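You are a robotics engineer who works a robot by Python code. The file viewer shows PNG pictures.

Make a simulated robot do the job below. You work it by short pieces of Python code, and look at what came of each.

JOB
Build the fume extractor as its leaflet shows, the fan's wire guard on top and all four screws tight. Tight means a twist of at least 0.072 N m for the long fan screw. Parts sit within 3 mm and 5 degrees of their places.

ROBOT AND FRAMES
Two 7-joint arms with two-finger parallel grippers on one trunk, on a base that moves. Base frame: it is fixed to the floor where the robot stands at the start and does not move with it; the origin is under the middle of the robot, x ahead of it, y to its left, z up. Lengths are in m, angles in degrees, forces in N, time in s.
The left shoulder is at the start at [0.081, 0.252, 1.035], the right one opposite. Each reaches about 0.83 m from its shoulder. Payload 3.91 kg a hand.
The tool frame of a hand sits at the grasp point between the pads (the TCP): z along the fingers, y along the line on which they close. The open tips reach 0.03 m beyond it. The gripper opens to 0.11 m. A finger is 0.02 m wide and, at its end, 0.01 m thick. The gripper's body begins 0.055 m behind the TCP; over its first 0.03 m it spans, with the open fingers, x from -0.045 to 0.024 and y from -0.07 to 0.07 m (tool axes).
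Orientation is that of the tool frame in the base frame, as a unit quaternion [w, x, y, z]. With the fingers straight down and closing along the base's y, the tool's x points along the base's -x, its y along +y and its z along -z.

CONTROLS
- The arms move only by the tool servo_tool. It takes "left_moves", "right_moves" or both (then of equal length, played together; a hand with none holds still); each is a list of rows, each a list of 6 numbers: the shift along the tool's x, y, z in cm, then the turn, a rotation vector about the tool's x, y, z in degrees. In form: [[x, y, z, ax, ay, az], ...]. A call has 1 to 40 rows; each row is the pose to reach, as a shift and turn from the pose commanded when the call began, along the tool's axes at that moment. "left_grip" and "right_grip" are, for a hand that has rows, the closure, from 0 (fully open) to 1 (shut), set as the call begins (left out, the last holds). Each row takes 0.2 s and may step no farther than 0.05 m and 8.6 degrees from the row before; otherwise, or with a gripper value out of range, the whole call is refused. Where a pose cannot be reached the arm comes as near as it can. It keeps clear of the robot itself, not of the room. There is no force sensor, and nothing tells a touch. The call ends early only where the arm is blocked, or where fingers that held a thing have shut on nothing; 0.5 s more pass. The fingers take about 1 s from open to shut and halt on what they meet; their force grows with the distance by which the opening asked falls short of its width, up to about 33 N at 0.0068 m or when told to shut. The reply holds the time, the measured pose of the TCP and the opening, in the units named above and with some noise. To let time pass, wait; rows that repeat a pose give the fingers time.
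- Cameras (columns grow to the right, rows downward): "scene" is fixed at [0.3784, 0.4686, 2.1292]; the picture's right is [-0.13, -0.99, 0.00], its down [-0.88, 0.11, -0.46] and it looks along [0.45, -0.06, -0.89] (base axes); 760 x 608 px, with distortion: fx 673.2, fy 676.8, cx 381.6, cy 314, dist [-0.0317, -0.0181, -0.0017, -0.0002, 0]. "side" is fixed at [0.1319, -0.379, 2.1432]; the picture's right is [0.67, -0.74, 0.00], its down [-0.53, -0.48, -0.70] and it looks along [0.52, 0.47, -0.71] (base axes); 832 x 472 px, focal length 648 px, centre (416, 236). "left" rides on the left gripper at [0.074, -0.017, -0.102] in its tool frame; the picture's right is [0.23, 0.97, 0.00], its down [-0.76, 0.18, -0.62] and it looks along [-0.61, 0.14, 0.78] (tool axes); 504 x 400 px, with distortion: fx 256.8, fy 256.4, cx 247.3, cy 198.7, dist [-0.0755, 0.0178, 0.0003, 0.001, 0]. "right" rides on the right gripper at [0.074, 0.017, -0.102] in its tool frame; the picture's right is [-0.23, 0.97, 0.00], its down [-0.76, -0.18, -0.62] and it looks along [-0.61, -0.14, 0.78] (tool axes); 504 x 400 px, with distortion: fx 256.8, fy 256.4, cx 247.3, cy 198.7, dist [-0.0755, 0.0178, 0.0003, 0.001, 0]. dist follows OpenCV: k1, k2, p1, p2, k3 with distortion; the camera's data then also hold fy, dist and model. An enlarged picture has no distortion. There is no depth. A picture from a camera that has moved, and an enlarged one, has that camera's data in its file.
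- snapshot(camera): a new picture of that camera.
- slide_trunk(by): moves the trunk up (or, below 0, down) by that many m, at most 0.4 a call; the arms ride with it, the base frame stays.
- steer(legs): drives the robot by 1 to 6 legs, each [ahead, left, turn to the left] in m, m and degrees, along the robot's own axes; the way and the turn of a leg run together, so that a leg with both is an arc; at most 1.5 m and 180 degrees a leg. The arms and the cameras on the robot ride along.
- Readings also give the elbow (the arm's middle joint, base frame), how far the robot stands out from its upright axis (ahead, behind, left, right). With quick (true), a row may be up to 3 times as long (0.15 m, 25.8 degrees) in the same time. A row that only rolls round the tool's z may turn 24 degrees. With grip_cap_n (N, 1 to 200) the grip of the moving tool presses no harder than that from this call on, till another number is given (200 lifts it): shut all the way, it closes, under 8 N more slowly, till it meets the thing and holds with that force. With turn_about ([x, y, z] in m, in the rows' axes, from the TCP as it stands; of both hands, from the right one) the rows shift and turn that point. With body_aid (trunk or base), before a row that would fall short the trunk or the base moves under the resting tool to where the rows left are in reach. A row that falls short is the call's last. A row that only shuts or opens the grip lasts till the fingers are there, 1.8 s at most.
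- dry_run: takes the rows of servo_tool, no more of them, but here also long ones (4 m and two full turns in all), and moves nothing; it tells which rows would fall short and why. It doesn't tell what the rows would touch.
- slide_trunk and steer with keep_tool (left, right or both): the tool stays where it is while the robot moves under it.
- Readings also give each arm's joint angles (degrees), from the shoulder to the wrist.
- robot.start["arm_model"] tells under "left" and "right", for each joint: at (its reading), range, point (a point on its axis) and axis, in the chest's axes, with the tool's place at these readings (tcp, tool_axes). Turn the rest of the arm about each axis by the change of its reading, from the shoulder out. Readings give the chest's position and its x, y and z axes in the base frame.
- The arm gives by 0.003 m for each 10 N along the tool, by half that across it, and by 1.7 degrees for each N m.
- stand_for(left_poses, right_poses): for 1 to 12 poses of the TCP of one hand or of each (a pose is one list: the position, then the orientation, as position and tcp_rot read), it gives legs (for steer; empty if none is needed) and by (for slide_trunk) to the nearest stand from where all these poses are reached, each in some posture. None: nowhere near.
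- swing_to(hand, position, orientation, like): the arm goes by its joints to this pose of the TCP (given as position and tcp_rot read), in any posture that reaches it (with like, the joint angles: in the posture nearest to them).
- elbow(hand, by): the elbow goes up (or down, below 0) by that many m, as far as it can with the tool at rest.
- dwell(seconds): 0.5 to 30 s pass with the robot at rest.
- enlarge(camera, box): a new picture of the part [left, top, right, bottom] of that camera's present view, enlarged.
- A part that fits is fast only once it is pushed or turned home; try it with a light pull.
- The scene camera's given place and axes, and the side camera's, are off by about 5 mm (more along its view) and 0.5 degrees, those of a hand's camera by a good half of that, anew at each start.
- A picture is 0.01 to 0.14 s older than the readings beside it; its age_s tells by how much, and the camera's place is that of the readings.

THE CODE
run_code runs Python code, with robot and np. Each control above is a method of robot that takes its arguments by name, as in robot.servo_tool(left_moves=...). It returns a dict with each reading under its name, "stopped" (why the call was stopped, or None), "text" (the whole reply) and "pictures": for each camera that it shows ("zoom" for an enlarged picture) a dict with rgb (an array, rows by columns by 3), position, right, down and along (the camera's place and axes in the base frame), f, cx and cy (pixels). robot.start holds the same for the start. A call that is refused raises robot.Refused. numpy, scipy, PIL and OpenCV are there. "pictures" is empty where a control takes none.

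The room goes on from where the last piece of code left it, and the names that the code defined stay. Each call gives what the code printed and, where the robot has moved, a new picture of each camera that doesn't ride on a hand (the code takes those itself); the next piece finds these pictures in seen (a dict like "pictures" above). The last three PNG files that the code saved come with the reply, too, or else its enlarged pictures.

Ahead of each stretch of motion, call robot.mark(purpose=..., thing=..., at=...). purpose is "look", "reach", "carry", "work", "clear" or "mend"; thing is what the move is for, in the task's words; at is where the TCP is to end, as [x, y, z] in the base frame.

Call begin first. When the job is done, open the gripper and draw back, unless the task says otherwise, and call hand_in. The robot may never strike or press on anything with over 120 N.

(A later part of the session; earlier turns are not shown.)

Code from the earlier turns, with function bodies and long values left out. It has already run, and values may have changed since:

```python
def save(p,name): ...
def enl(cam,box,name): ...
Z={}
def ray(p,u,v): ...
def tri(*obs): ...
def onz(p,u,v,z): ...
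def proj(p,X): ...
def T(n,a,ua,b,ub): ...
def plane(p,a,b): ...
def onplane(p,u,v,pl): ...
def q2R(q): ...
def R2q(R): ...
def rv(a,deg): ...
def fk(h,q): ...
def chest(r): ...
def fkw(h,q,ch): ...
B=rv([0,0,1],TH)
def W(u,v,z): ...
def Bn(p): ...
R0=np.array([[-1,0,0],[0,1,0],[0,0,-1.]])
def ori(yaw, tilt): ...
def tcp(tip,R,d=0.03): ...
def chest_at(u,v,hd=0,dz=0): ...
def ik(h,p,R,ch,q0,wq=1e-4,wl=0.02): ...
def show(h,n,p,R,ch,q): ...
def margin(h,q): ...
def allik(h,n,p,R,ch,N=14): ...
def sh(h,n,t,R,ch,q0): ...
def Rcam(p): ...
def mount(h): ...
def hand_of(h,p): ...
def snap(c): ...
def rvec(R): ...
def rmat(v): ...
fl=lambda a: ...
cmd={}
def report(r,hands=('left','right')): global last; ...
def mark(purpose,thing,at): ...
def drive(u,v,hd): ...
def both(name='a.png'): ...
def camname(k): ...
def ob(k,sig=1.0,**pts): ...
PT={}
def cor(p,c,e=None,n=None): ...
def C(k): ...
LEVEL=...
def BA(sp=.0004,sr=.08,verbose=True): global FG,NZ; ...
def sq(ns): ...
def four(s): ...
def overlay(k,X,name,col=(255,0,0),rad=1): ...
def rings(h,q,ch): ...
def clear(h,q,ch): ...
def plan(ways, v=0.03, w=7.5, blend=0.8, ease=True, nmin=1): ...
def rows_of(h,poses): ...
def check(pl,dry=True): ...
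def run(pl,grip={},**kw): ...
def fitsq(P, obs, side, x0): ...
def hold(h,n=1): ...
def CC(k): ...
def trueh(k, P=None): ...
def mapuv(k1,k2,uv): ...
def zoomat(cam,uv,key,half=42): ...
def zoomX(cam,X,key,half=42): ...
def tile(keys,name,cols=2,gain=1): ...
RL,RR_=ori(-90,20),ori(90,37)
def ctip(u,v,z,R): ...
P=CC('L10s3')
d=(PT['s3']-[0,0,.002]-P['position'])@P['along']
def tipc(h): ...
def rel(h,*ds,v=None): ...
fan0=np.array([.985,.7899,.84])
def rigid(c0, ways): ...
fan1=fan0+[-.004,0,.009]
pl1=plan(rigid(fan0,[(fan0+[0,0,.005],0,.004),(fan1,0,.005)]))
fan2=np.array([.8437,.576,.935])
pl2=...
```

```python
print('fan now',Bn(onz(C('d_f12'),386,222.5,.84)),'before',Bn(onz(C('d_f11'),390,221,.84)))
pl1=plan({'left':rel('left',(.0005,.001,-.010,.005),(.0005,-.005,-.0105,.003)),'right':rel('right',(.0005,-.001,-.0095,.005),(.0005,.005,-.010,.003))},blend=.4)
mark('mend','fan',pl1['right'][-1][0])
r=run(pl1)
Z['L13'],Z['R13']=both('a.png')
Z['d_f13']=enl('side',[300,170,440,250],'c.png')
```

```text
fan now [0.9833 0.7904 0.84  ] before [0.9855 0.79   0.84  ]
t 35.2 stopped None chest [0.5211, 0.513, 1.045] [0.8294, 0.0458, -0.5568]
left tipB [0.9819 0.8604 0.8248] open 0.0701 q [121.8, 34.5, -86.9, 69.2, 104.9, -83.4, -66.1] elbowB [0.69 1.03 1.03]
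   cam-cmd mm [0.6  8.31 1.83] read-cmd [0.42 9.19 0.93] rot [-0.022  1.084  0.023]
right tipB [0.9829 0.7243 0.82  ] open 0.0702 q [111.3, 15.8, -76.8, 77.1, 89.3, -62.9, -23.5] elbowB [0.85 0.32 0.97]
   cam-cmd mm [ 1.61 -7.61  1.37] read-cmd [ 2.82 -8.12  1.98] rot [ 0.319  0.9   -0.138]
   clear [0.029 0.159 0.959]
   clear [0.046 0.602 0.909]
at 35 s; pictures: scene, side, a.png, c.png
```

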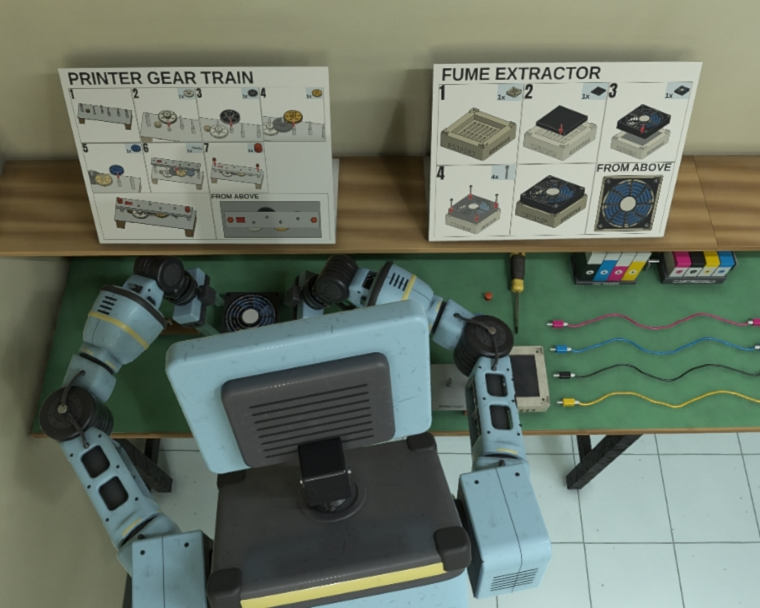

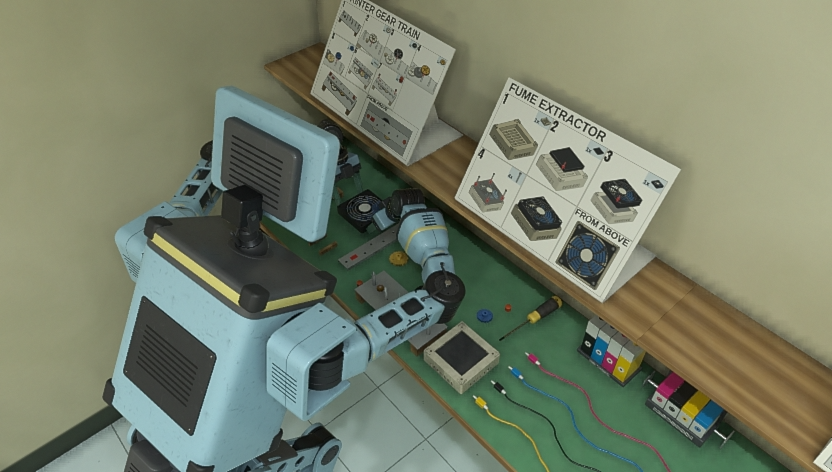

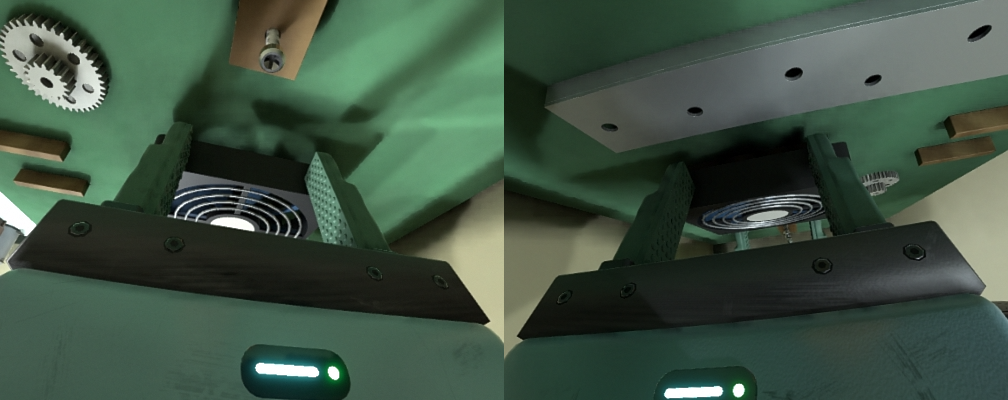

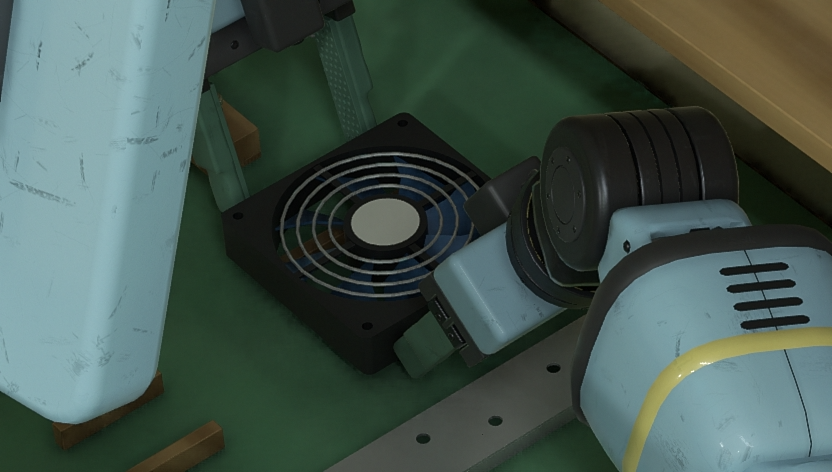

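```python
Z['L13z']=enl('left',[150,115,330,258],'a.png');Z['R13z']=enl('right',[170,115,350,258],'a.png')
pl1=plan({h:rel(h,(-.001,0,.008,.003)) for h in('left','right')})
mark('carry','fan',tcp(ctip(.8415,.1767,.856,RR_),RR_))
r=run(pl1)
Z['L14z']=enl('left',[150,115,330,258],'a.png');Z['R14z']=enl('right',[170,115,350,258],'a.png')
tile(['L13z','R13z','L14z','R14z'],'a.png',gain=1.5)
Z['d_f14']=enl('side',[300,170,440,250],'c.png')
```

```text
t 36.4 stopped None chest [0.5213, 0.5131, 1.045] [0.8293, 0.0457, -0.557]
left tipB [0.9818 0.8594 0.8313] open 0.0701 q [122.4, 34.7, -86.6, 69.7, 105.0, -84.1, -65.5] elbowB [0.69 1.03 1.03]
   cam-cmd mm [1.48 7.17 0.33] read-cmd [0.18 8.64 0.03] rot [0.004 1.308 0.053]
right tipB [0.9835 0.7251 0.828 ] open 0.0702 q [111.9, 15.7, -76.5, 77.4, 89.5, -63.6, -23.0] elbowB [0.85 0.32 0.98]
   cam-cmd mm [ 3.2  -6.76  1.48] read-cmd [ 2.64 -7.56  0.88] rot [ 0.424  1.111 -0.283]
   clear [0.022 0.158 0.965]
   clear [0.04  0.601 0.912]
at 36 s; pictures: scene, side, a.png, c.png
```

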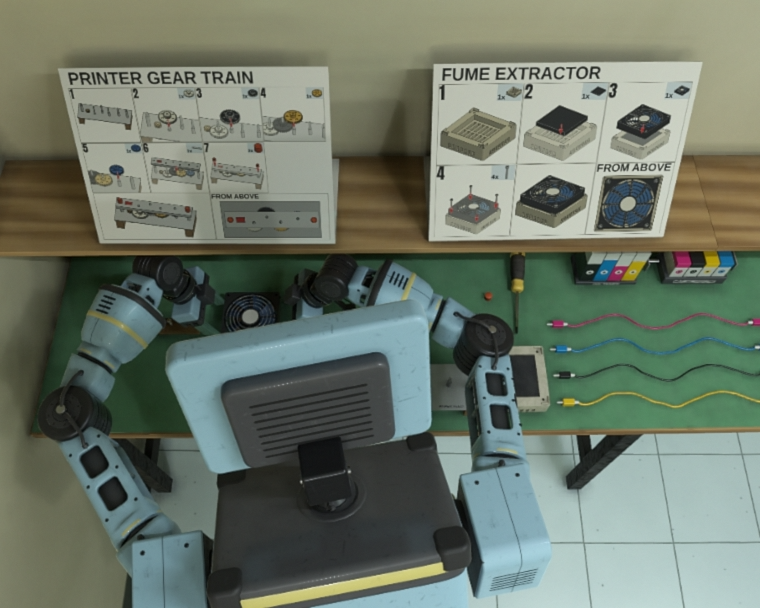

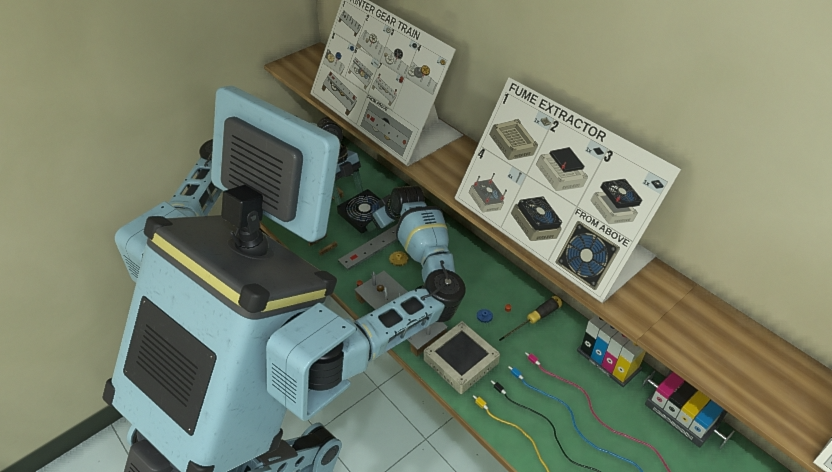

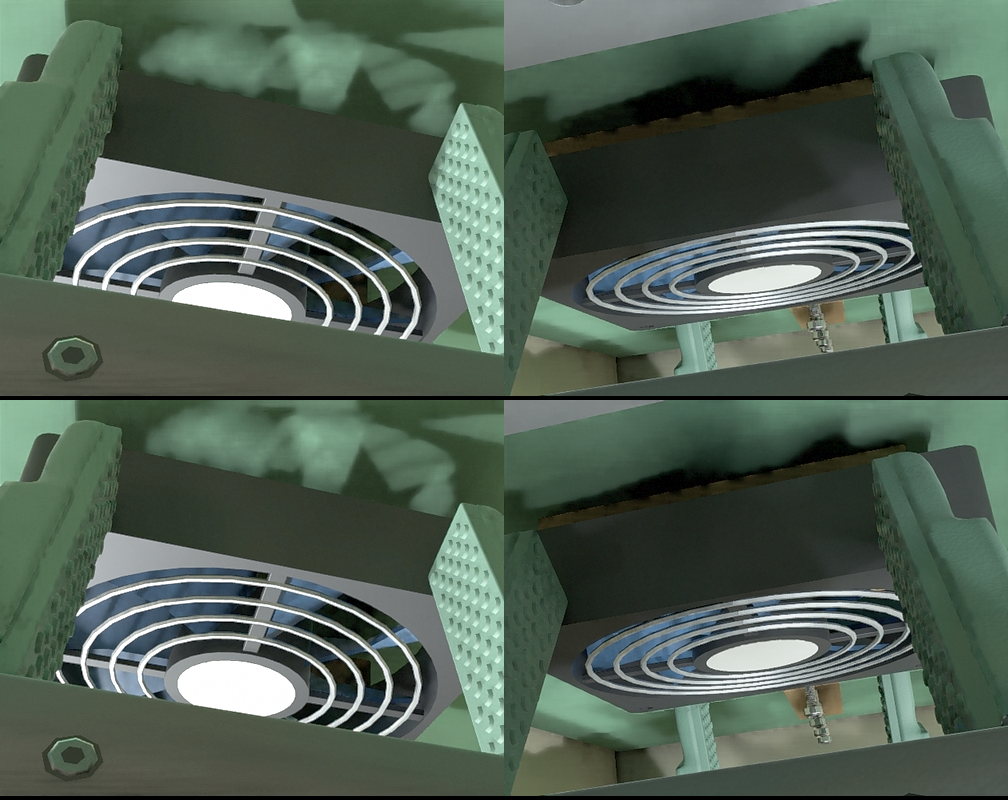

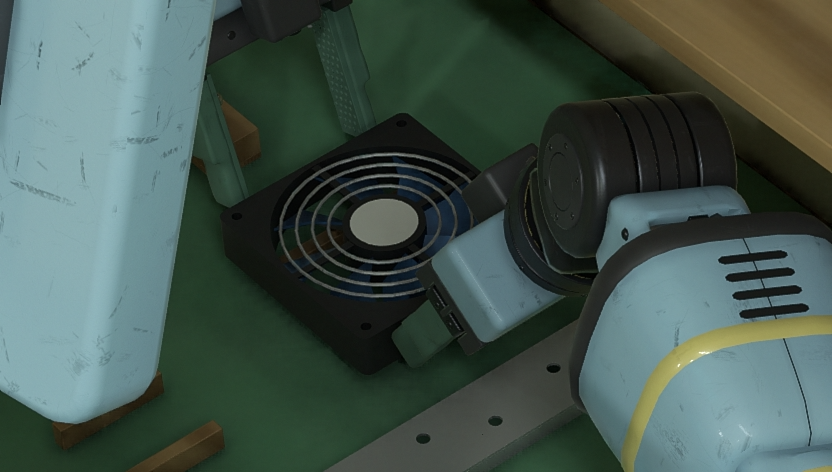

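```python
fo={(1,1):(401.5,123),(-1,1):(236,216),(-1,-1):(366,326.5)}
X=np.array([Bn(onz(C('d_f14'),*uv,.84)) for uv in fo.values()]);fcn=Bn(onz(C('d_f14'),384,222,.84));print(X,fcn)
def lean(a,yaw=0): return B@rv([0,0,1],yaw)@rv([1,0,0],a)@R0
RL2,RR2=lean(-33),lean(37);wF=.04
def ptip(u,v,z,R,s): return W(u,v,z)-s*R[:,1]*wF/2
tl=ptip(fcn[0],fcn[1]+.06+.007,.827,RL2,1);tr=ptip(fcn[0],fcn[1]-.06-.007,.826,RR2,-1)
print(Bn(tl),Bn(tr))
pl1=plan({'left':[(W(.981,.866,.835),RL,.008),(W(.981,.862,.844),RL2),(tl,RL2,.008)],'right':[(W(.981,.716,.832),RR_,.008),(W(.981,.718,.843),RR2),(tr,RR2,.008)]},w=8.4)
check(pl1)
print(robot.dry_run(left_moves=rows_of('left',pl1['left']+[(tcp(tl+W(0,-.018,0),RL2),RL2)]),right_moves=rows_of('right',pl1['right']+[(tcp(tr+W(0,.018,0),RR2),RR2)]))['text'])
def fingerpts(p,R,w):
    return np.array([p+R@[x,s*(w/2+t*(.01 if z>.012 else .018)),z] for x in(-.01,0,.01) for s in(-1,1) for t in(0,.5,1) for z in np.arange(-.02,.0301,.005)])@B
def boxd(X,lo,hi): return np.linalg.norm(np.maximum(0,np.maximum(np.array(lo)-X,X-np.array(hi))),axis=1).min()
for h in pl1:
    print(h,'fan',[int(1e3*boxd(fingerpts(p,R,wF),fcn-[.06,.06,.025],fcn+[.06,.06,.002])) for p,R in pl1[h]])
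print('screw',[int(1e3*boxd(fingerpts(p,R,wF),[.97,.919,.8],[.981,1.1,.841])) for p,R in pl1['left']])
print('bridge',[int(1e3*boxd(fingerpts(p,R,wF),[.8,.65,.8],[1.06,.698,.811])) for p,R in pl1['right']])
```

```text
[[1.0356 0.8439 0.84  ]
 [0.9302 0.8442 0.84  ]
 [0.9302 0.7388 0.84  ]] [0.9828 0.7914 0.84  ]
[0.9828 0.8416 0.8379] [0.9828 0.7404 0.838 ]
left 17 rows; shelf mm [21 19 18 18 18 19 20 21 22 23 24 26 27 28 30 32 34] wall 0.147 low 0.956 margin 29 err 0.0000 [124.  36. -92.  66. 122. -78.  16.]
right 17 rows; shelf mm [41 39 38 37 37 37 37 37 37 37 37 38 39 40 39 38 38] wall 0.588 low 0.882 margin 35 err 0.0000 [109.  12. -70.  75.  86. -68.  67.]
every row is in reach
every row is in reach
left fan [0, 0, 2, 0, 1, 2, 3, 4, 5, 5, 7, 9, 11, 11, 9, 7, 6]
right fan [0, 2, 5, 2, 2, 4, 4, 4, 5, 6, 7, 9, 11, 12, 10, 8, 7]
screw [48, 42, 40, 38, 36, 33, 30, 26, 20, 15, 11, 10, 10, 13, 18, 22, 25]
bridge [24, 20, 16, 14, 12, 10, 9, 9, 9, 9, 10, 11, 12, 13, 13, 17, 20]
at 36 s; pictures: scene, side
```

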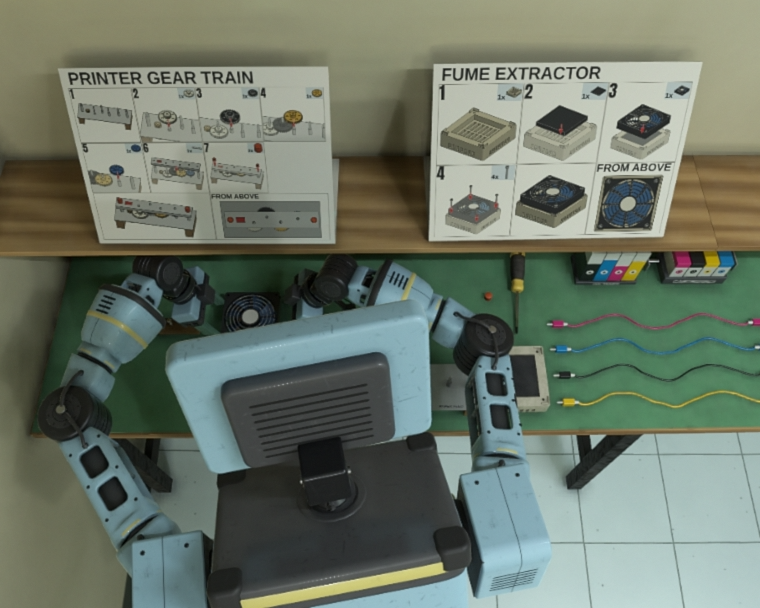

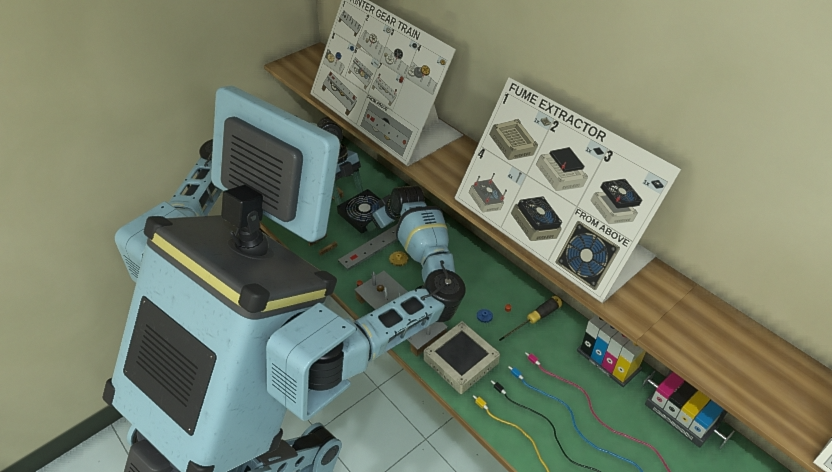

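```python
RL2,RR2=lean(-33),lean(35)
tl=ptip(fcn[0],fcn[1]+.06+.007,.826,RL2,1);tr=ptip(fcn[0],fcn[1]-.06-.007,.825,RR2,-1)
pl1=plan({'left':[(W(.981,.876,.835),RL,.011),(W(.981,.862,.844),RL2),(tl,RL2,.009)],'right':[(W(.981,.710,.836),RR_,.011),(W(.981,.718,.843),RR2),(tr,RR2,.009)]},w=8.4)
check(pl1,False)
for h in pl1:
    print(h,'fan',[int(1e3*boxd(fingerpts(p,R,wF),fcn-[.06,.06,.025],fcn+[.06,.06,.002])) for p,R in pl1[h]])
print('screw',[int(1e3*boxd(fingerpts(p,R,wF),[.97,.919,.8],[.981,1.1,.841])) for p,R in pl1['left']])
mark('mend','fan',pl1['right'][-1][0])
r=run(pl1,{'left':wF,'right':wF})
Z['L15'],Z['R15']=both('a.png')
Z['s_f15']=enl('scene',[190,270,310,366],'b.png')
for k,n in(('L15','f_nl'),('L15','f_nr'),('R15','f_nr'),('R15','f_nl')):
    X=PT[n]+W(-.0023,.0015,0);zoomX(camname(k),X,k+n);print(n,proj(C(k+n),X).round(1))
tile(['L15f_nl','L15f_nr','R15f_nr','R15f_nl'],'c.png',gain=1.5)
```

```text
left 17 rows; shelf mm [21 19 18 18 18 19 20 21 22 23 24 25 27 28 31 33 35] wall 0.147 low 0.956 margin 29 err 0.0000 [124.  36. -92.  66. 122. -77.  16.]
right 17 rows; shelf mm [40 37 35 34 33 33 32 32 32 32 32 33 34 34 34 34 34] wall 0.582 low 0.890 margin 34 err 0.0000 [110.  11. -71.  74.  86. -69.  67.]
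left fan [0, 6, 12, 9, 5, 4, 5, 6, 6, 7, 7, 9, 11, 11, 9, 7, 5]
right fan [0, 5, 10, 9, 8, 8, 7, 8, 8, 8, 8, 9, 11, 11, 9, 7, 5]
screw [46, 37, 32, 32, 30, 28, 26, 23, 19, 14, 10, 8, 9, 12, 17, 22, 24]
t 40.2 stopped None chest [0.5212, 0.513, 1.0449] [0.8293, 0.0457, -0.557]
left tipB [0.9843 0.84   0.8394] open 0.0397 q [122.2, 36.0, -89.4, 66.3, 120.7, -78.3, 16.5] elbowB [0.68 1.04 1.03]
   cam-cmd mm [ 1.6  -1.52  2.48] read-cmd [ 0.63 -1.03  0.75] rot [0.235 0.04  0.395]
right tipB [0.9831 0.7396 0.8387] open 0.0399 q [113.7, 12.6, -76.8, 74.2, 90.1, -64.9, 67.4] elbowB [0.85 0.34 0.98]
   cam-cmd mm [ 0.31 -1.26  2.23] read-cmd [ 0.03 -1.14  1.55] rot [-0.157 -0.102 -0.161]
   clear [0.035 0.153 0.953]
   clear [0.028 0.583 0.922]
f_nl [246.2 200. ]
f_nr [251.3  49. ]
f_nr [255.7 203.2]
f_nl [251.9 113.2]
at 40 s; pictures: scene, side, a.png, b.png, c.png
```

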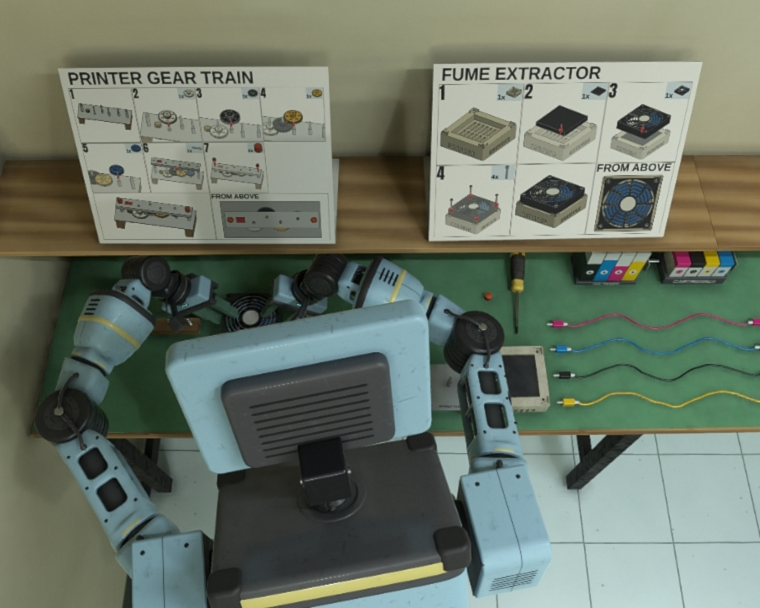

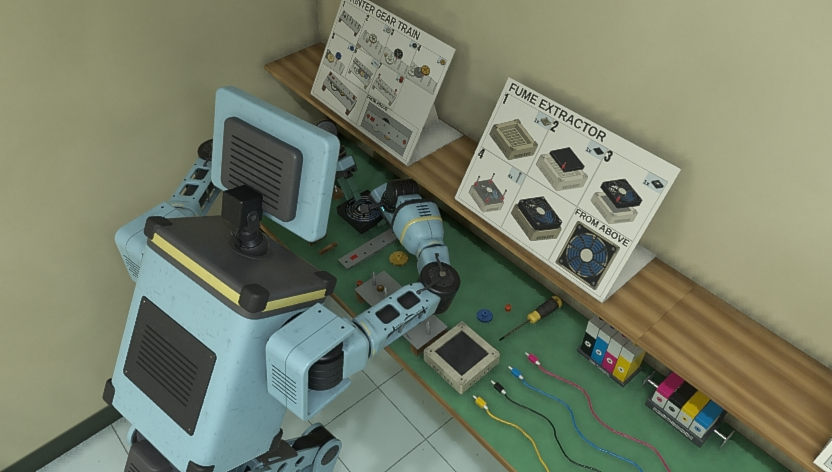

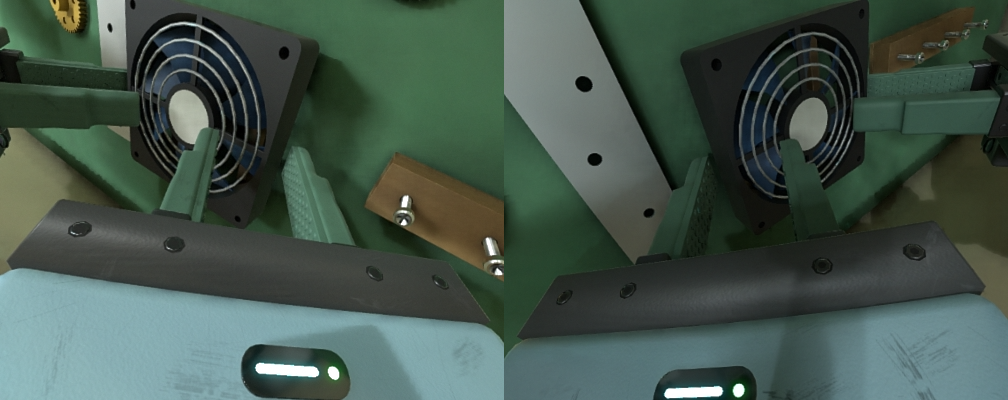

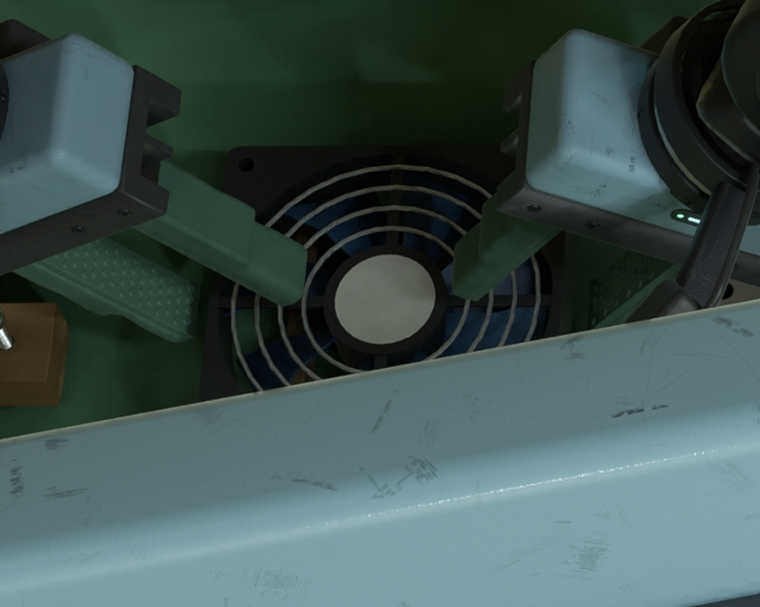

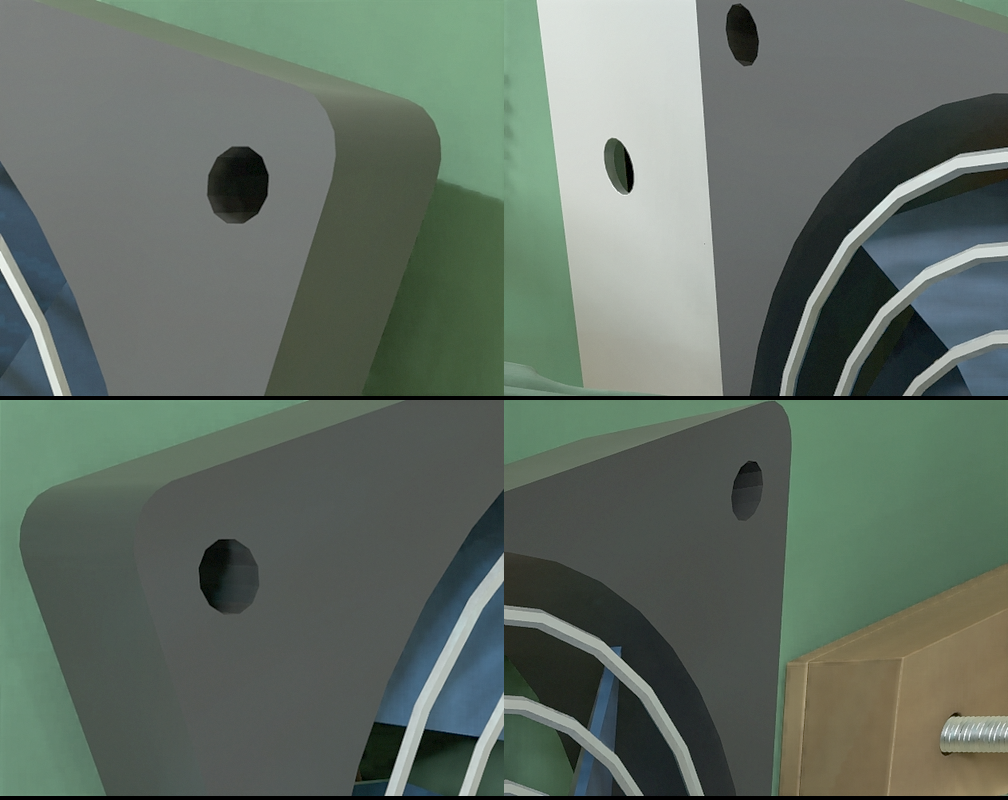

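```python
ob('L15f_nl',1,g_nl=(238,184.5));ob('L15f_nr',1,g_nr=(238.5,34.5));ob('R15f_nr',1,g_nr=(228.5,176));ob('R15f_nl',1,g_nl=(243,90.5));ob('s_f15',1,g_fl=(245.5,165),g_c=(384.5,298.5))
ks=[]
for k,n in(('L15','f_fl'),('L15','f_fr'),('R15','f_fr'),('R15','f_fl')):
    X=PT[n]+W(-.0043,.0015,0);zoomX(camname(k),X,k+n);ks.append(k+n)
tile(ks,'a.png',gain=1.5);ks=[]
for k,n in(('L15','s3'),('L15','s2'),('R15','br2'),('R15','s1')):
    zoomX(camname(k),PT[n],k+n);ks.append(k+n)
tile(ks,'b.png',gain=1.3)
```

```text
at 40 s; pictures: a.png, b.png
```

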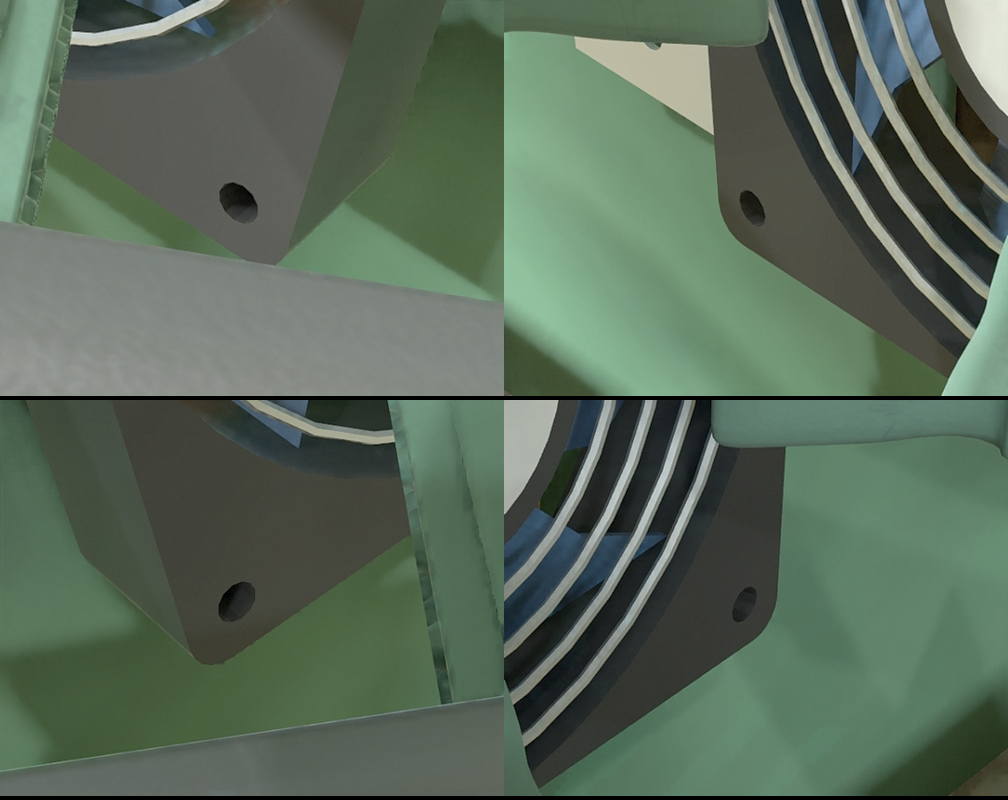

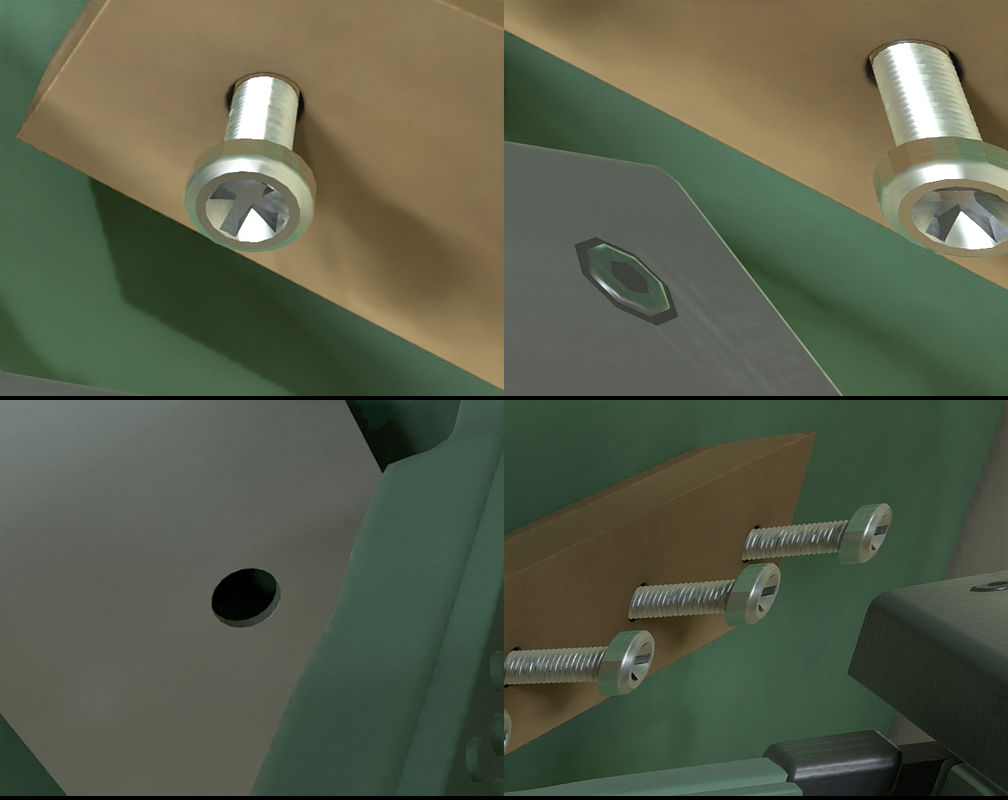

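```python
ob('L15f_fl',1,g_fl=(238,203));ob('L15f_fr',1,g_fr=(248.5,208));ob('R15f_fr',1,g_fr=(237,202));ob('R15f_fl',1,g_fl=(240,204.5))
ob('L15s3',1,s3=(248,211),blk_fr=(17,136));ob('L10s3',1,blk_fr=(389,288));ob('L15s2',1.5,s2=(459.5,218));ob('R15br2',1,br2=(246,197.5));ob('R15s1',1.5,s0=(376,130),s1=(266,191.5),s2=(138,260.5))
LEVEL.append(four('g_'))
BA(.0008,.15,False)
gc,gy,*_=sq(four('g_'));print(gc,gy,_)
D={}
for k,s in(('L15f_nl',1),('R15f_nr',-1)):
    h=camname(k);p,R=trueh(k);e=Bn(p+R@[0,s*wF/2,.03]);print(k,'edge',e,'err',Bn(p-cmd[h][0])*1e3,rvec(cmd[h][1].T@R));D[h]=gc+[0,s*.06,-.0125]-e
print(D)
```

```text
scene [-1.6   1.05  3.54] [ 0.22 -0.12  0.08]
side [ 0.65 -0.98  0.01] [ 0.07 -0.1   0.33]
left [-2.34  3.2   2.03] [-0.02 -0.2   0.11]
right [ 2.81 -2.08  0.07] [-0.02 -0.07 -0.2 ]
finger [0.0097 0.0558 0.0301 0.0001] cost 20.5 177
noise rms [0.4375 0.46   0.4164 0.0417 0.0409 0.0383]
[0.9809 0.7903 0.84  ] -0.18316487032205386 [np.float64(0.1049524701108178), np.float64(0.10493347953269364)]
L15f_nl edge [0.9836 0.8565 0.8277] err [ 0.8088 -1.7013  1.6709] [0.2203 0.1182 0.3639]
R15f_nr edge [0.9838 0.7237 0.8276] err [ 0.8767 -0.819   2.5973] [-0.1725 -0.1492 -0.1711]
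{'left': array([-0.0028, -0.0063, -0.0002]), 'right': array([-0.0029,  0.0066, -0.0001])}
at 40 s; pictures: none, as the robot has not moved
```

```python
pl1=plan({'left':rel('left',(-.003,-.005,0,.004),(-.003,-.0133,0,.003)),'right':rel('right',(-.0035,.005,0,.004),(-.0042,.0126,0,.003))})
mark('mend','fan',pl1['right'][-1][0])
r=run(pl1)
Z['L16z']=enl('left',[80,0,380,238],'a.png');Z['R16z']=enl('right',[124,0,424,238],'a.png')
pl1=plan({h:rel(h,(-.001,0,.008,.003)) for h in('left','right')})
mark('carry','fan',tcp(ptip(.8415,.1767,.854,RR2,-1),RR2))
r=run(pl1)
Z['L17z']=enl('left',[80,0,380,238],'a.png');Z['R17z']=enl('right',[124,0,424,238],'a.png')
tile(['L16z','R16z','L17z','R17z'],'a.png',gain=1.4)
```

```text
t 41.7 stopped None chest [0.5211, 0.513, 1.045] [0.8294, 0.0458, -0.5568]
left tipB [0.982  0.8325 0.8393] open 0.0411 q [122.4, 36.1, -89.5, 68.3, 119.6, -77.5, 18.7] elbowB [0.68 1.04 1.03]
   cam-cmd mm [2.16 3.87 2.56] read-cmd [-0.84  4.09  1.45] rot [-0.629 -0.138  0.109]
right tipB [0.9797 0.7486 0.8393] open 0.0412 q [114.2, 11.0, -77.0, 73.2, 89.5, -65.5, 68.4] elbowB [0.85 0.34 0.99]
   cam-cmd mm [ 1.05 -4.44  3.09] read-cmd [ 1.46 -4.8   2.25] rot [ 0.725 -0.072 -0.122]
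   clear [0.034 0.153 0.955]
   clear [0.025 0.572 0.925]
t 43.0 stopped None chest [0.5227, 0.5129, 1.046] [0.8298, 0.0457, -0.5562]
left tipB [0.9795 0.8329 0.8467] open 0.0411 q [123.8, 36.3, -90.9, 68.8, 120.6, -77.4, 19.0] elbowB [0.69 1.04 1.04]
   cam-cmd mm [0.68 4.27 1.98] read-cmd [0.66 4.95 0.65] rot [-0.681 -0.079 -0.014]
right tipB [0.9793 0.7474 0.8466] open 0.0416 q [114.6, 10.9, -76.8, 73.3, 89.7, -66.1, 68.7] elbowB [0.85 0.35 0.99]
   cam-cmd mm [ 1.68 -5.57  2.44] read-cmd [ 2.   -5.16  0.75] rot [ 0.896 -0.158 -0.104]
   clear [0.026 0.152 0.963]
   clear [0.02  0.571 0.929]
at 43 s; pictures: scene, side, a.png
```

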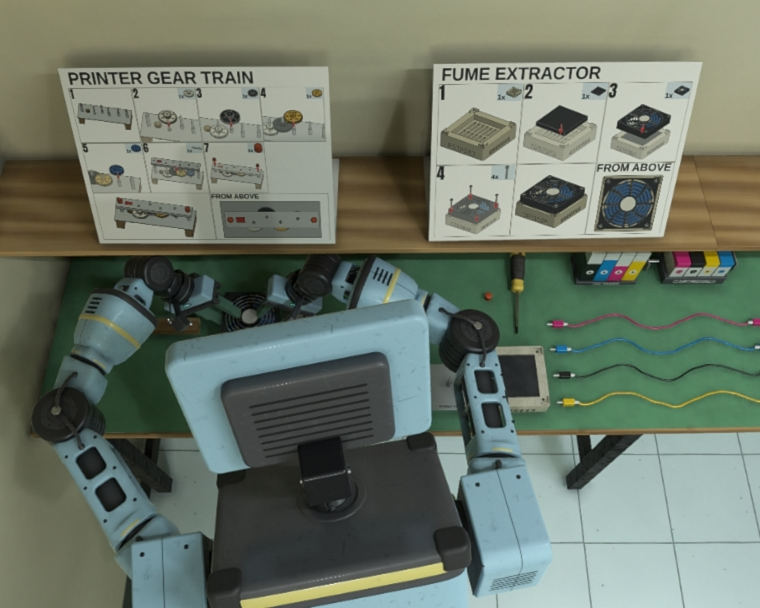

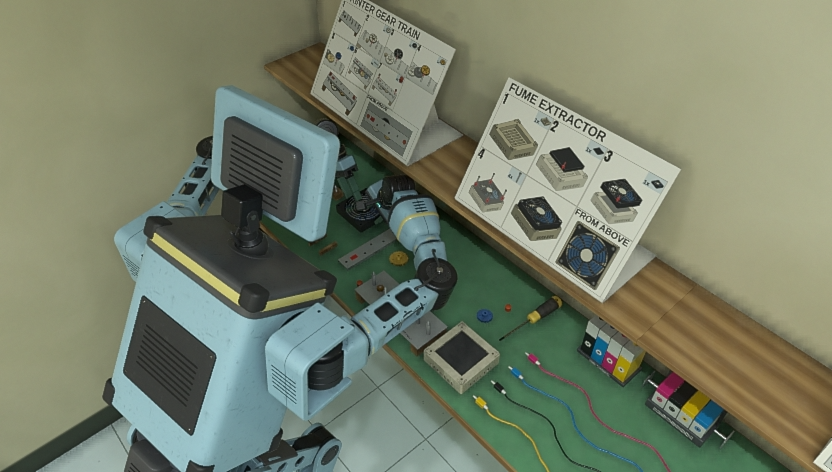

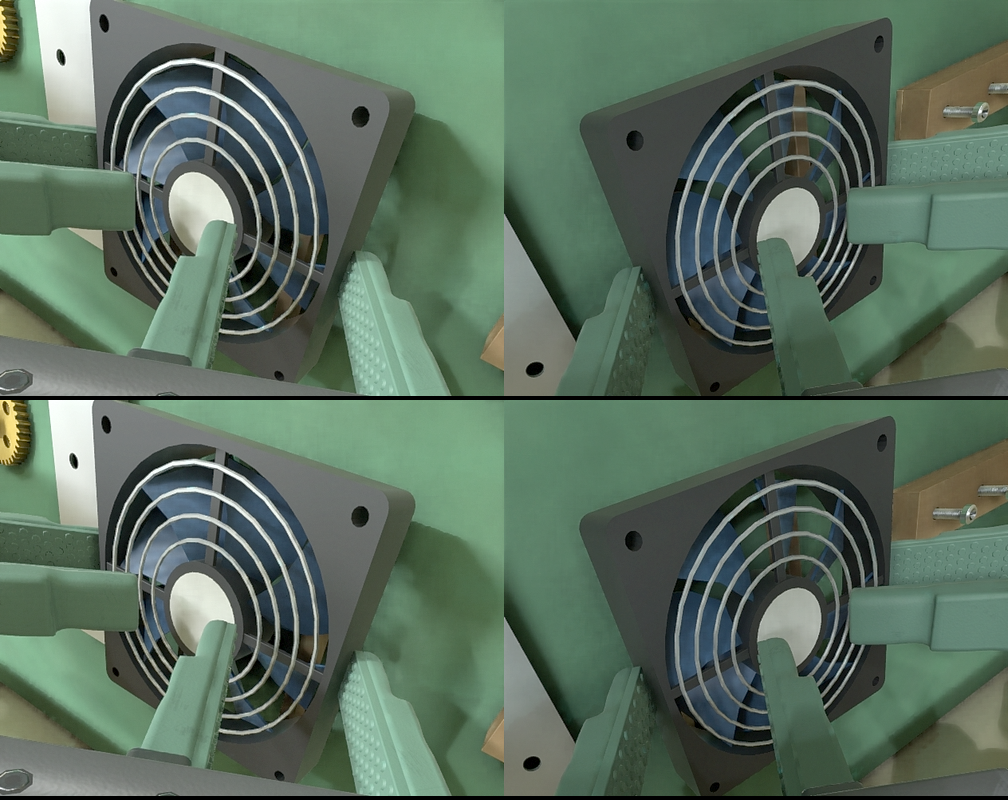

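```python
fan1=gc+[-.001,0,.0075]
fan2=np.array([.8437,.576,.935])
ways=rigid(fan1,[([.93,.783,.855],0,.014),([.875,.762,.895],2,.018),([.86,.72,.932],4,.02),(fan2,10.8,.022)])
for h,s in(('left',-1),('right',1)): ways[h]=[(t+W(0,s*.0015,0),R,v) for t,R,v in ways[h]]
pl2=plan(ways,blend=1.5)
check(pl2)
```

```text
left 19 rows; shelf mm [ 26  26  29  35  41  45  46  50  56  62  68  74  80  86  92  98 104 110 113] wall 0.097 low 0.962 margin 30 err 0.0000 [137.  31. -90. 114. 107. -59.  83.]
right 19 rows; shelf mm [23 24 26 29 31 32 34 37 37 37 37 38 38 40 41 43 45 47 49] wall 0.571 low 0.926 margin 24 err 0.0000 [110.  47. -59. 120. 104. -80.  71.]
every row is in reach
at 43 s; pictures: scene, side
```

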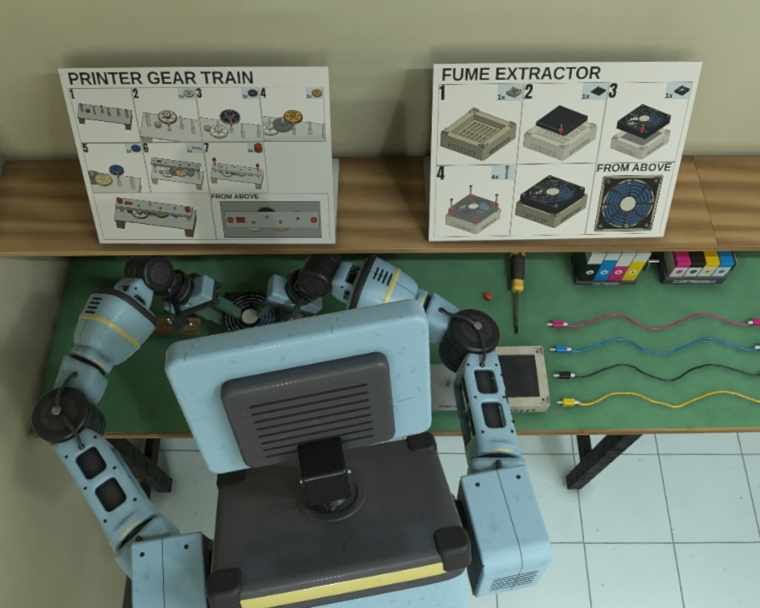

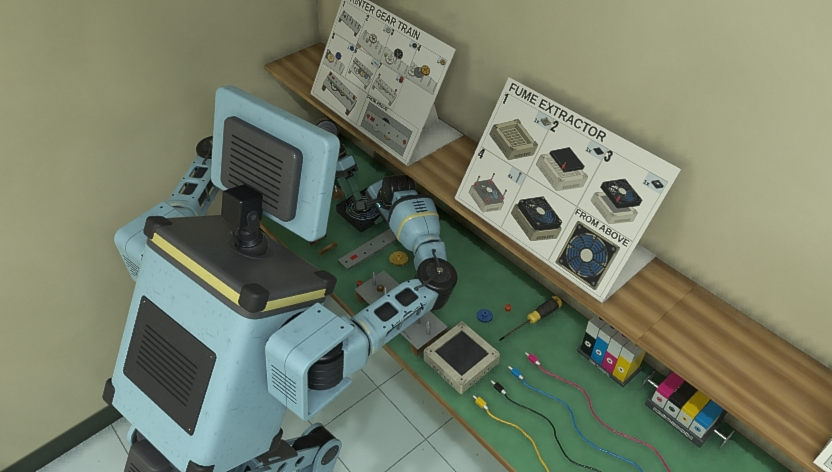

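```python
r=run(pl2)
Z['L18z']=enl('left',[80,0,380,238],'a.png');Z['R18z']=enl('right',[124,0,424,238],'a.png')
tile(['L17z','R17z','L18z','R18z'],'a.png',gain=1.4)
```

```text
t 47.2 stopped None chest [0.5226, 0.5126, 1.046] [0.8298, 0.0459, -0.5561]
left tipB [0.8352 0.6171 0.9337] open 0.0422 q [139.5, 31.3, -93.1, 114.0, 108.7, -57.5, 81.9] elbowB [0.69 1.02 1.11]
   cam-cmd mm [-0.22  5.02  1.63] read-cmd [-1.74  5.73 -0.05] rot [-0.978  0.035 -0.038]
right tipB [0.8498 0.534  0.9314] open 0.0423 q [116.4, 49.7, -66.3, 120.1, 106.2, -76.1, 69.9] elbowB [0.79 0.13 1.02]
   cam-cmd mm [ 1.07 -6.33 -0.2 ] read-cmd [-0.16 -5.24  0.75] rot [ 1.23  -0.514 -0.135]
   clear [0.114 0.173 1.048]
   clear [0.05  0.787 0.954]
at 47 s; pictures: scene, side, a.png
```

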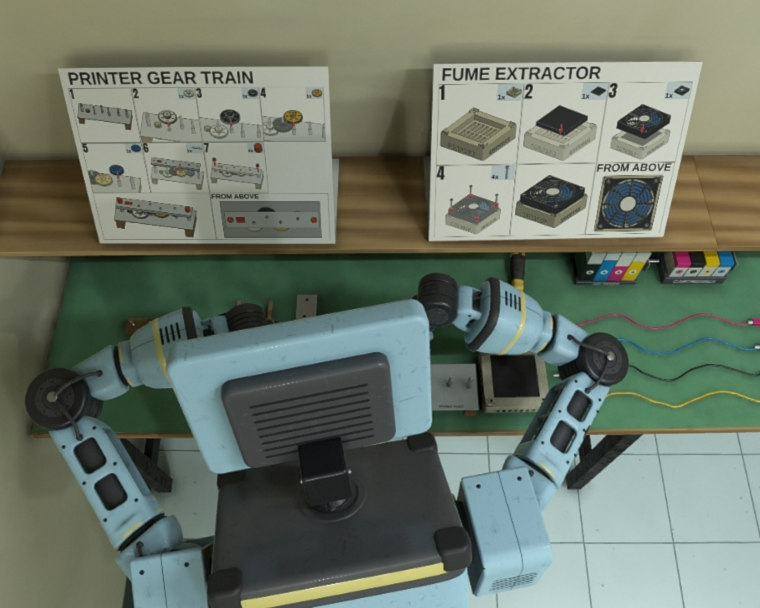

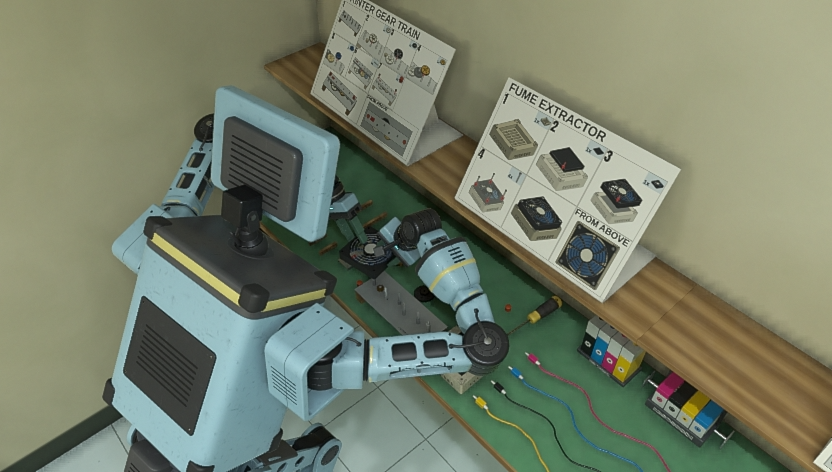

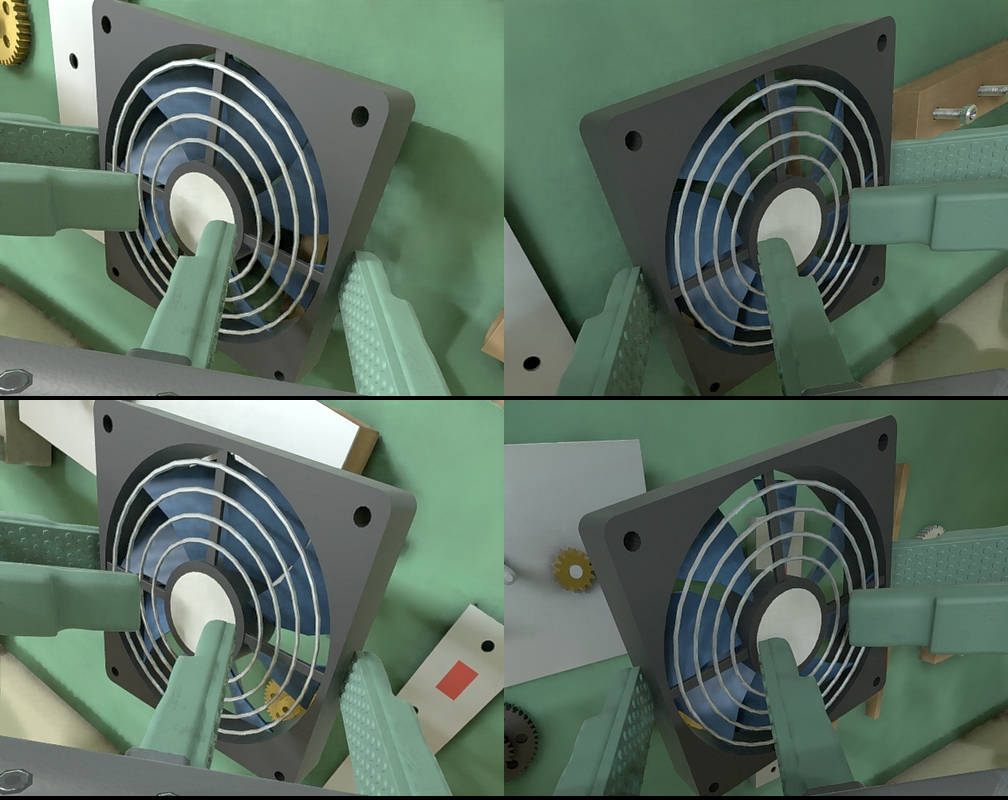

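```python
r=drive(.398,.30,0)
Z['L19'],Z['R19']=both('a.png')
Z['d_h19']=enl('side',[385,280,555,400],'b.png')
```

```text
t 56.6 stopped None chest [0.4911, 0.2417, 1.0465] [0.8251, -0.0984, -0.5564]
left tipB [0.8376 0.2806 0.9325] open 0.0422 q [139.5, 31.2, -93.1, 113.9, 108.7, -57.5, 81.9] elbowB [0.76 0.7  1.12]
   cam-cmd mm [0.65 4.99 1.62] read-cmd [0.42 2.94 0.64] rot [-0.978  0.035 -0.038]
right tipB [0.838  0.1963 0.9328] open 0.0423 q [116.5, 49.8, -66.2, 120.2, 106.3, -76.2, 69.9] elbowB [ 0.71 -0.19  1.02]
   cam-cmd mm [ 0.08 -4.27 -0.26] read-cmd [ 1.13 -6.53 -1.79] rot [ 1.19  -0.49  -0.167]
baseB [0.3942 0.296  0.    ] -0.04999999999999982 [0.491, 0.316, 0.46, 0.562]
at 57 s; pictures: scene, side, a.png, b.png
```

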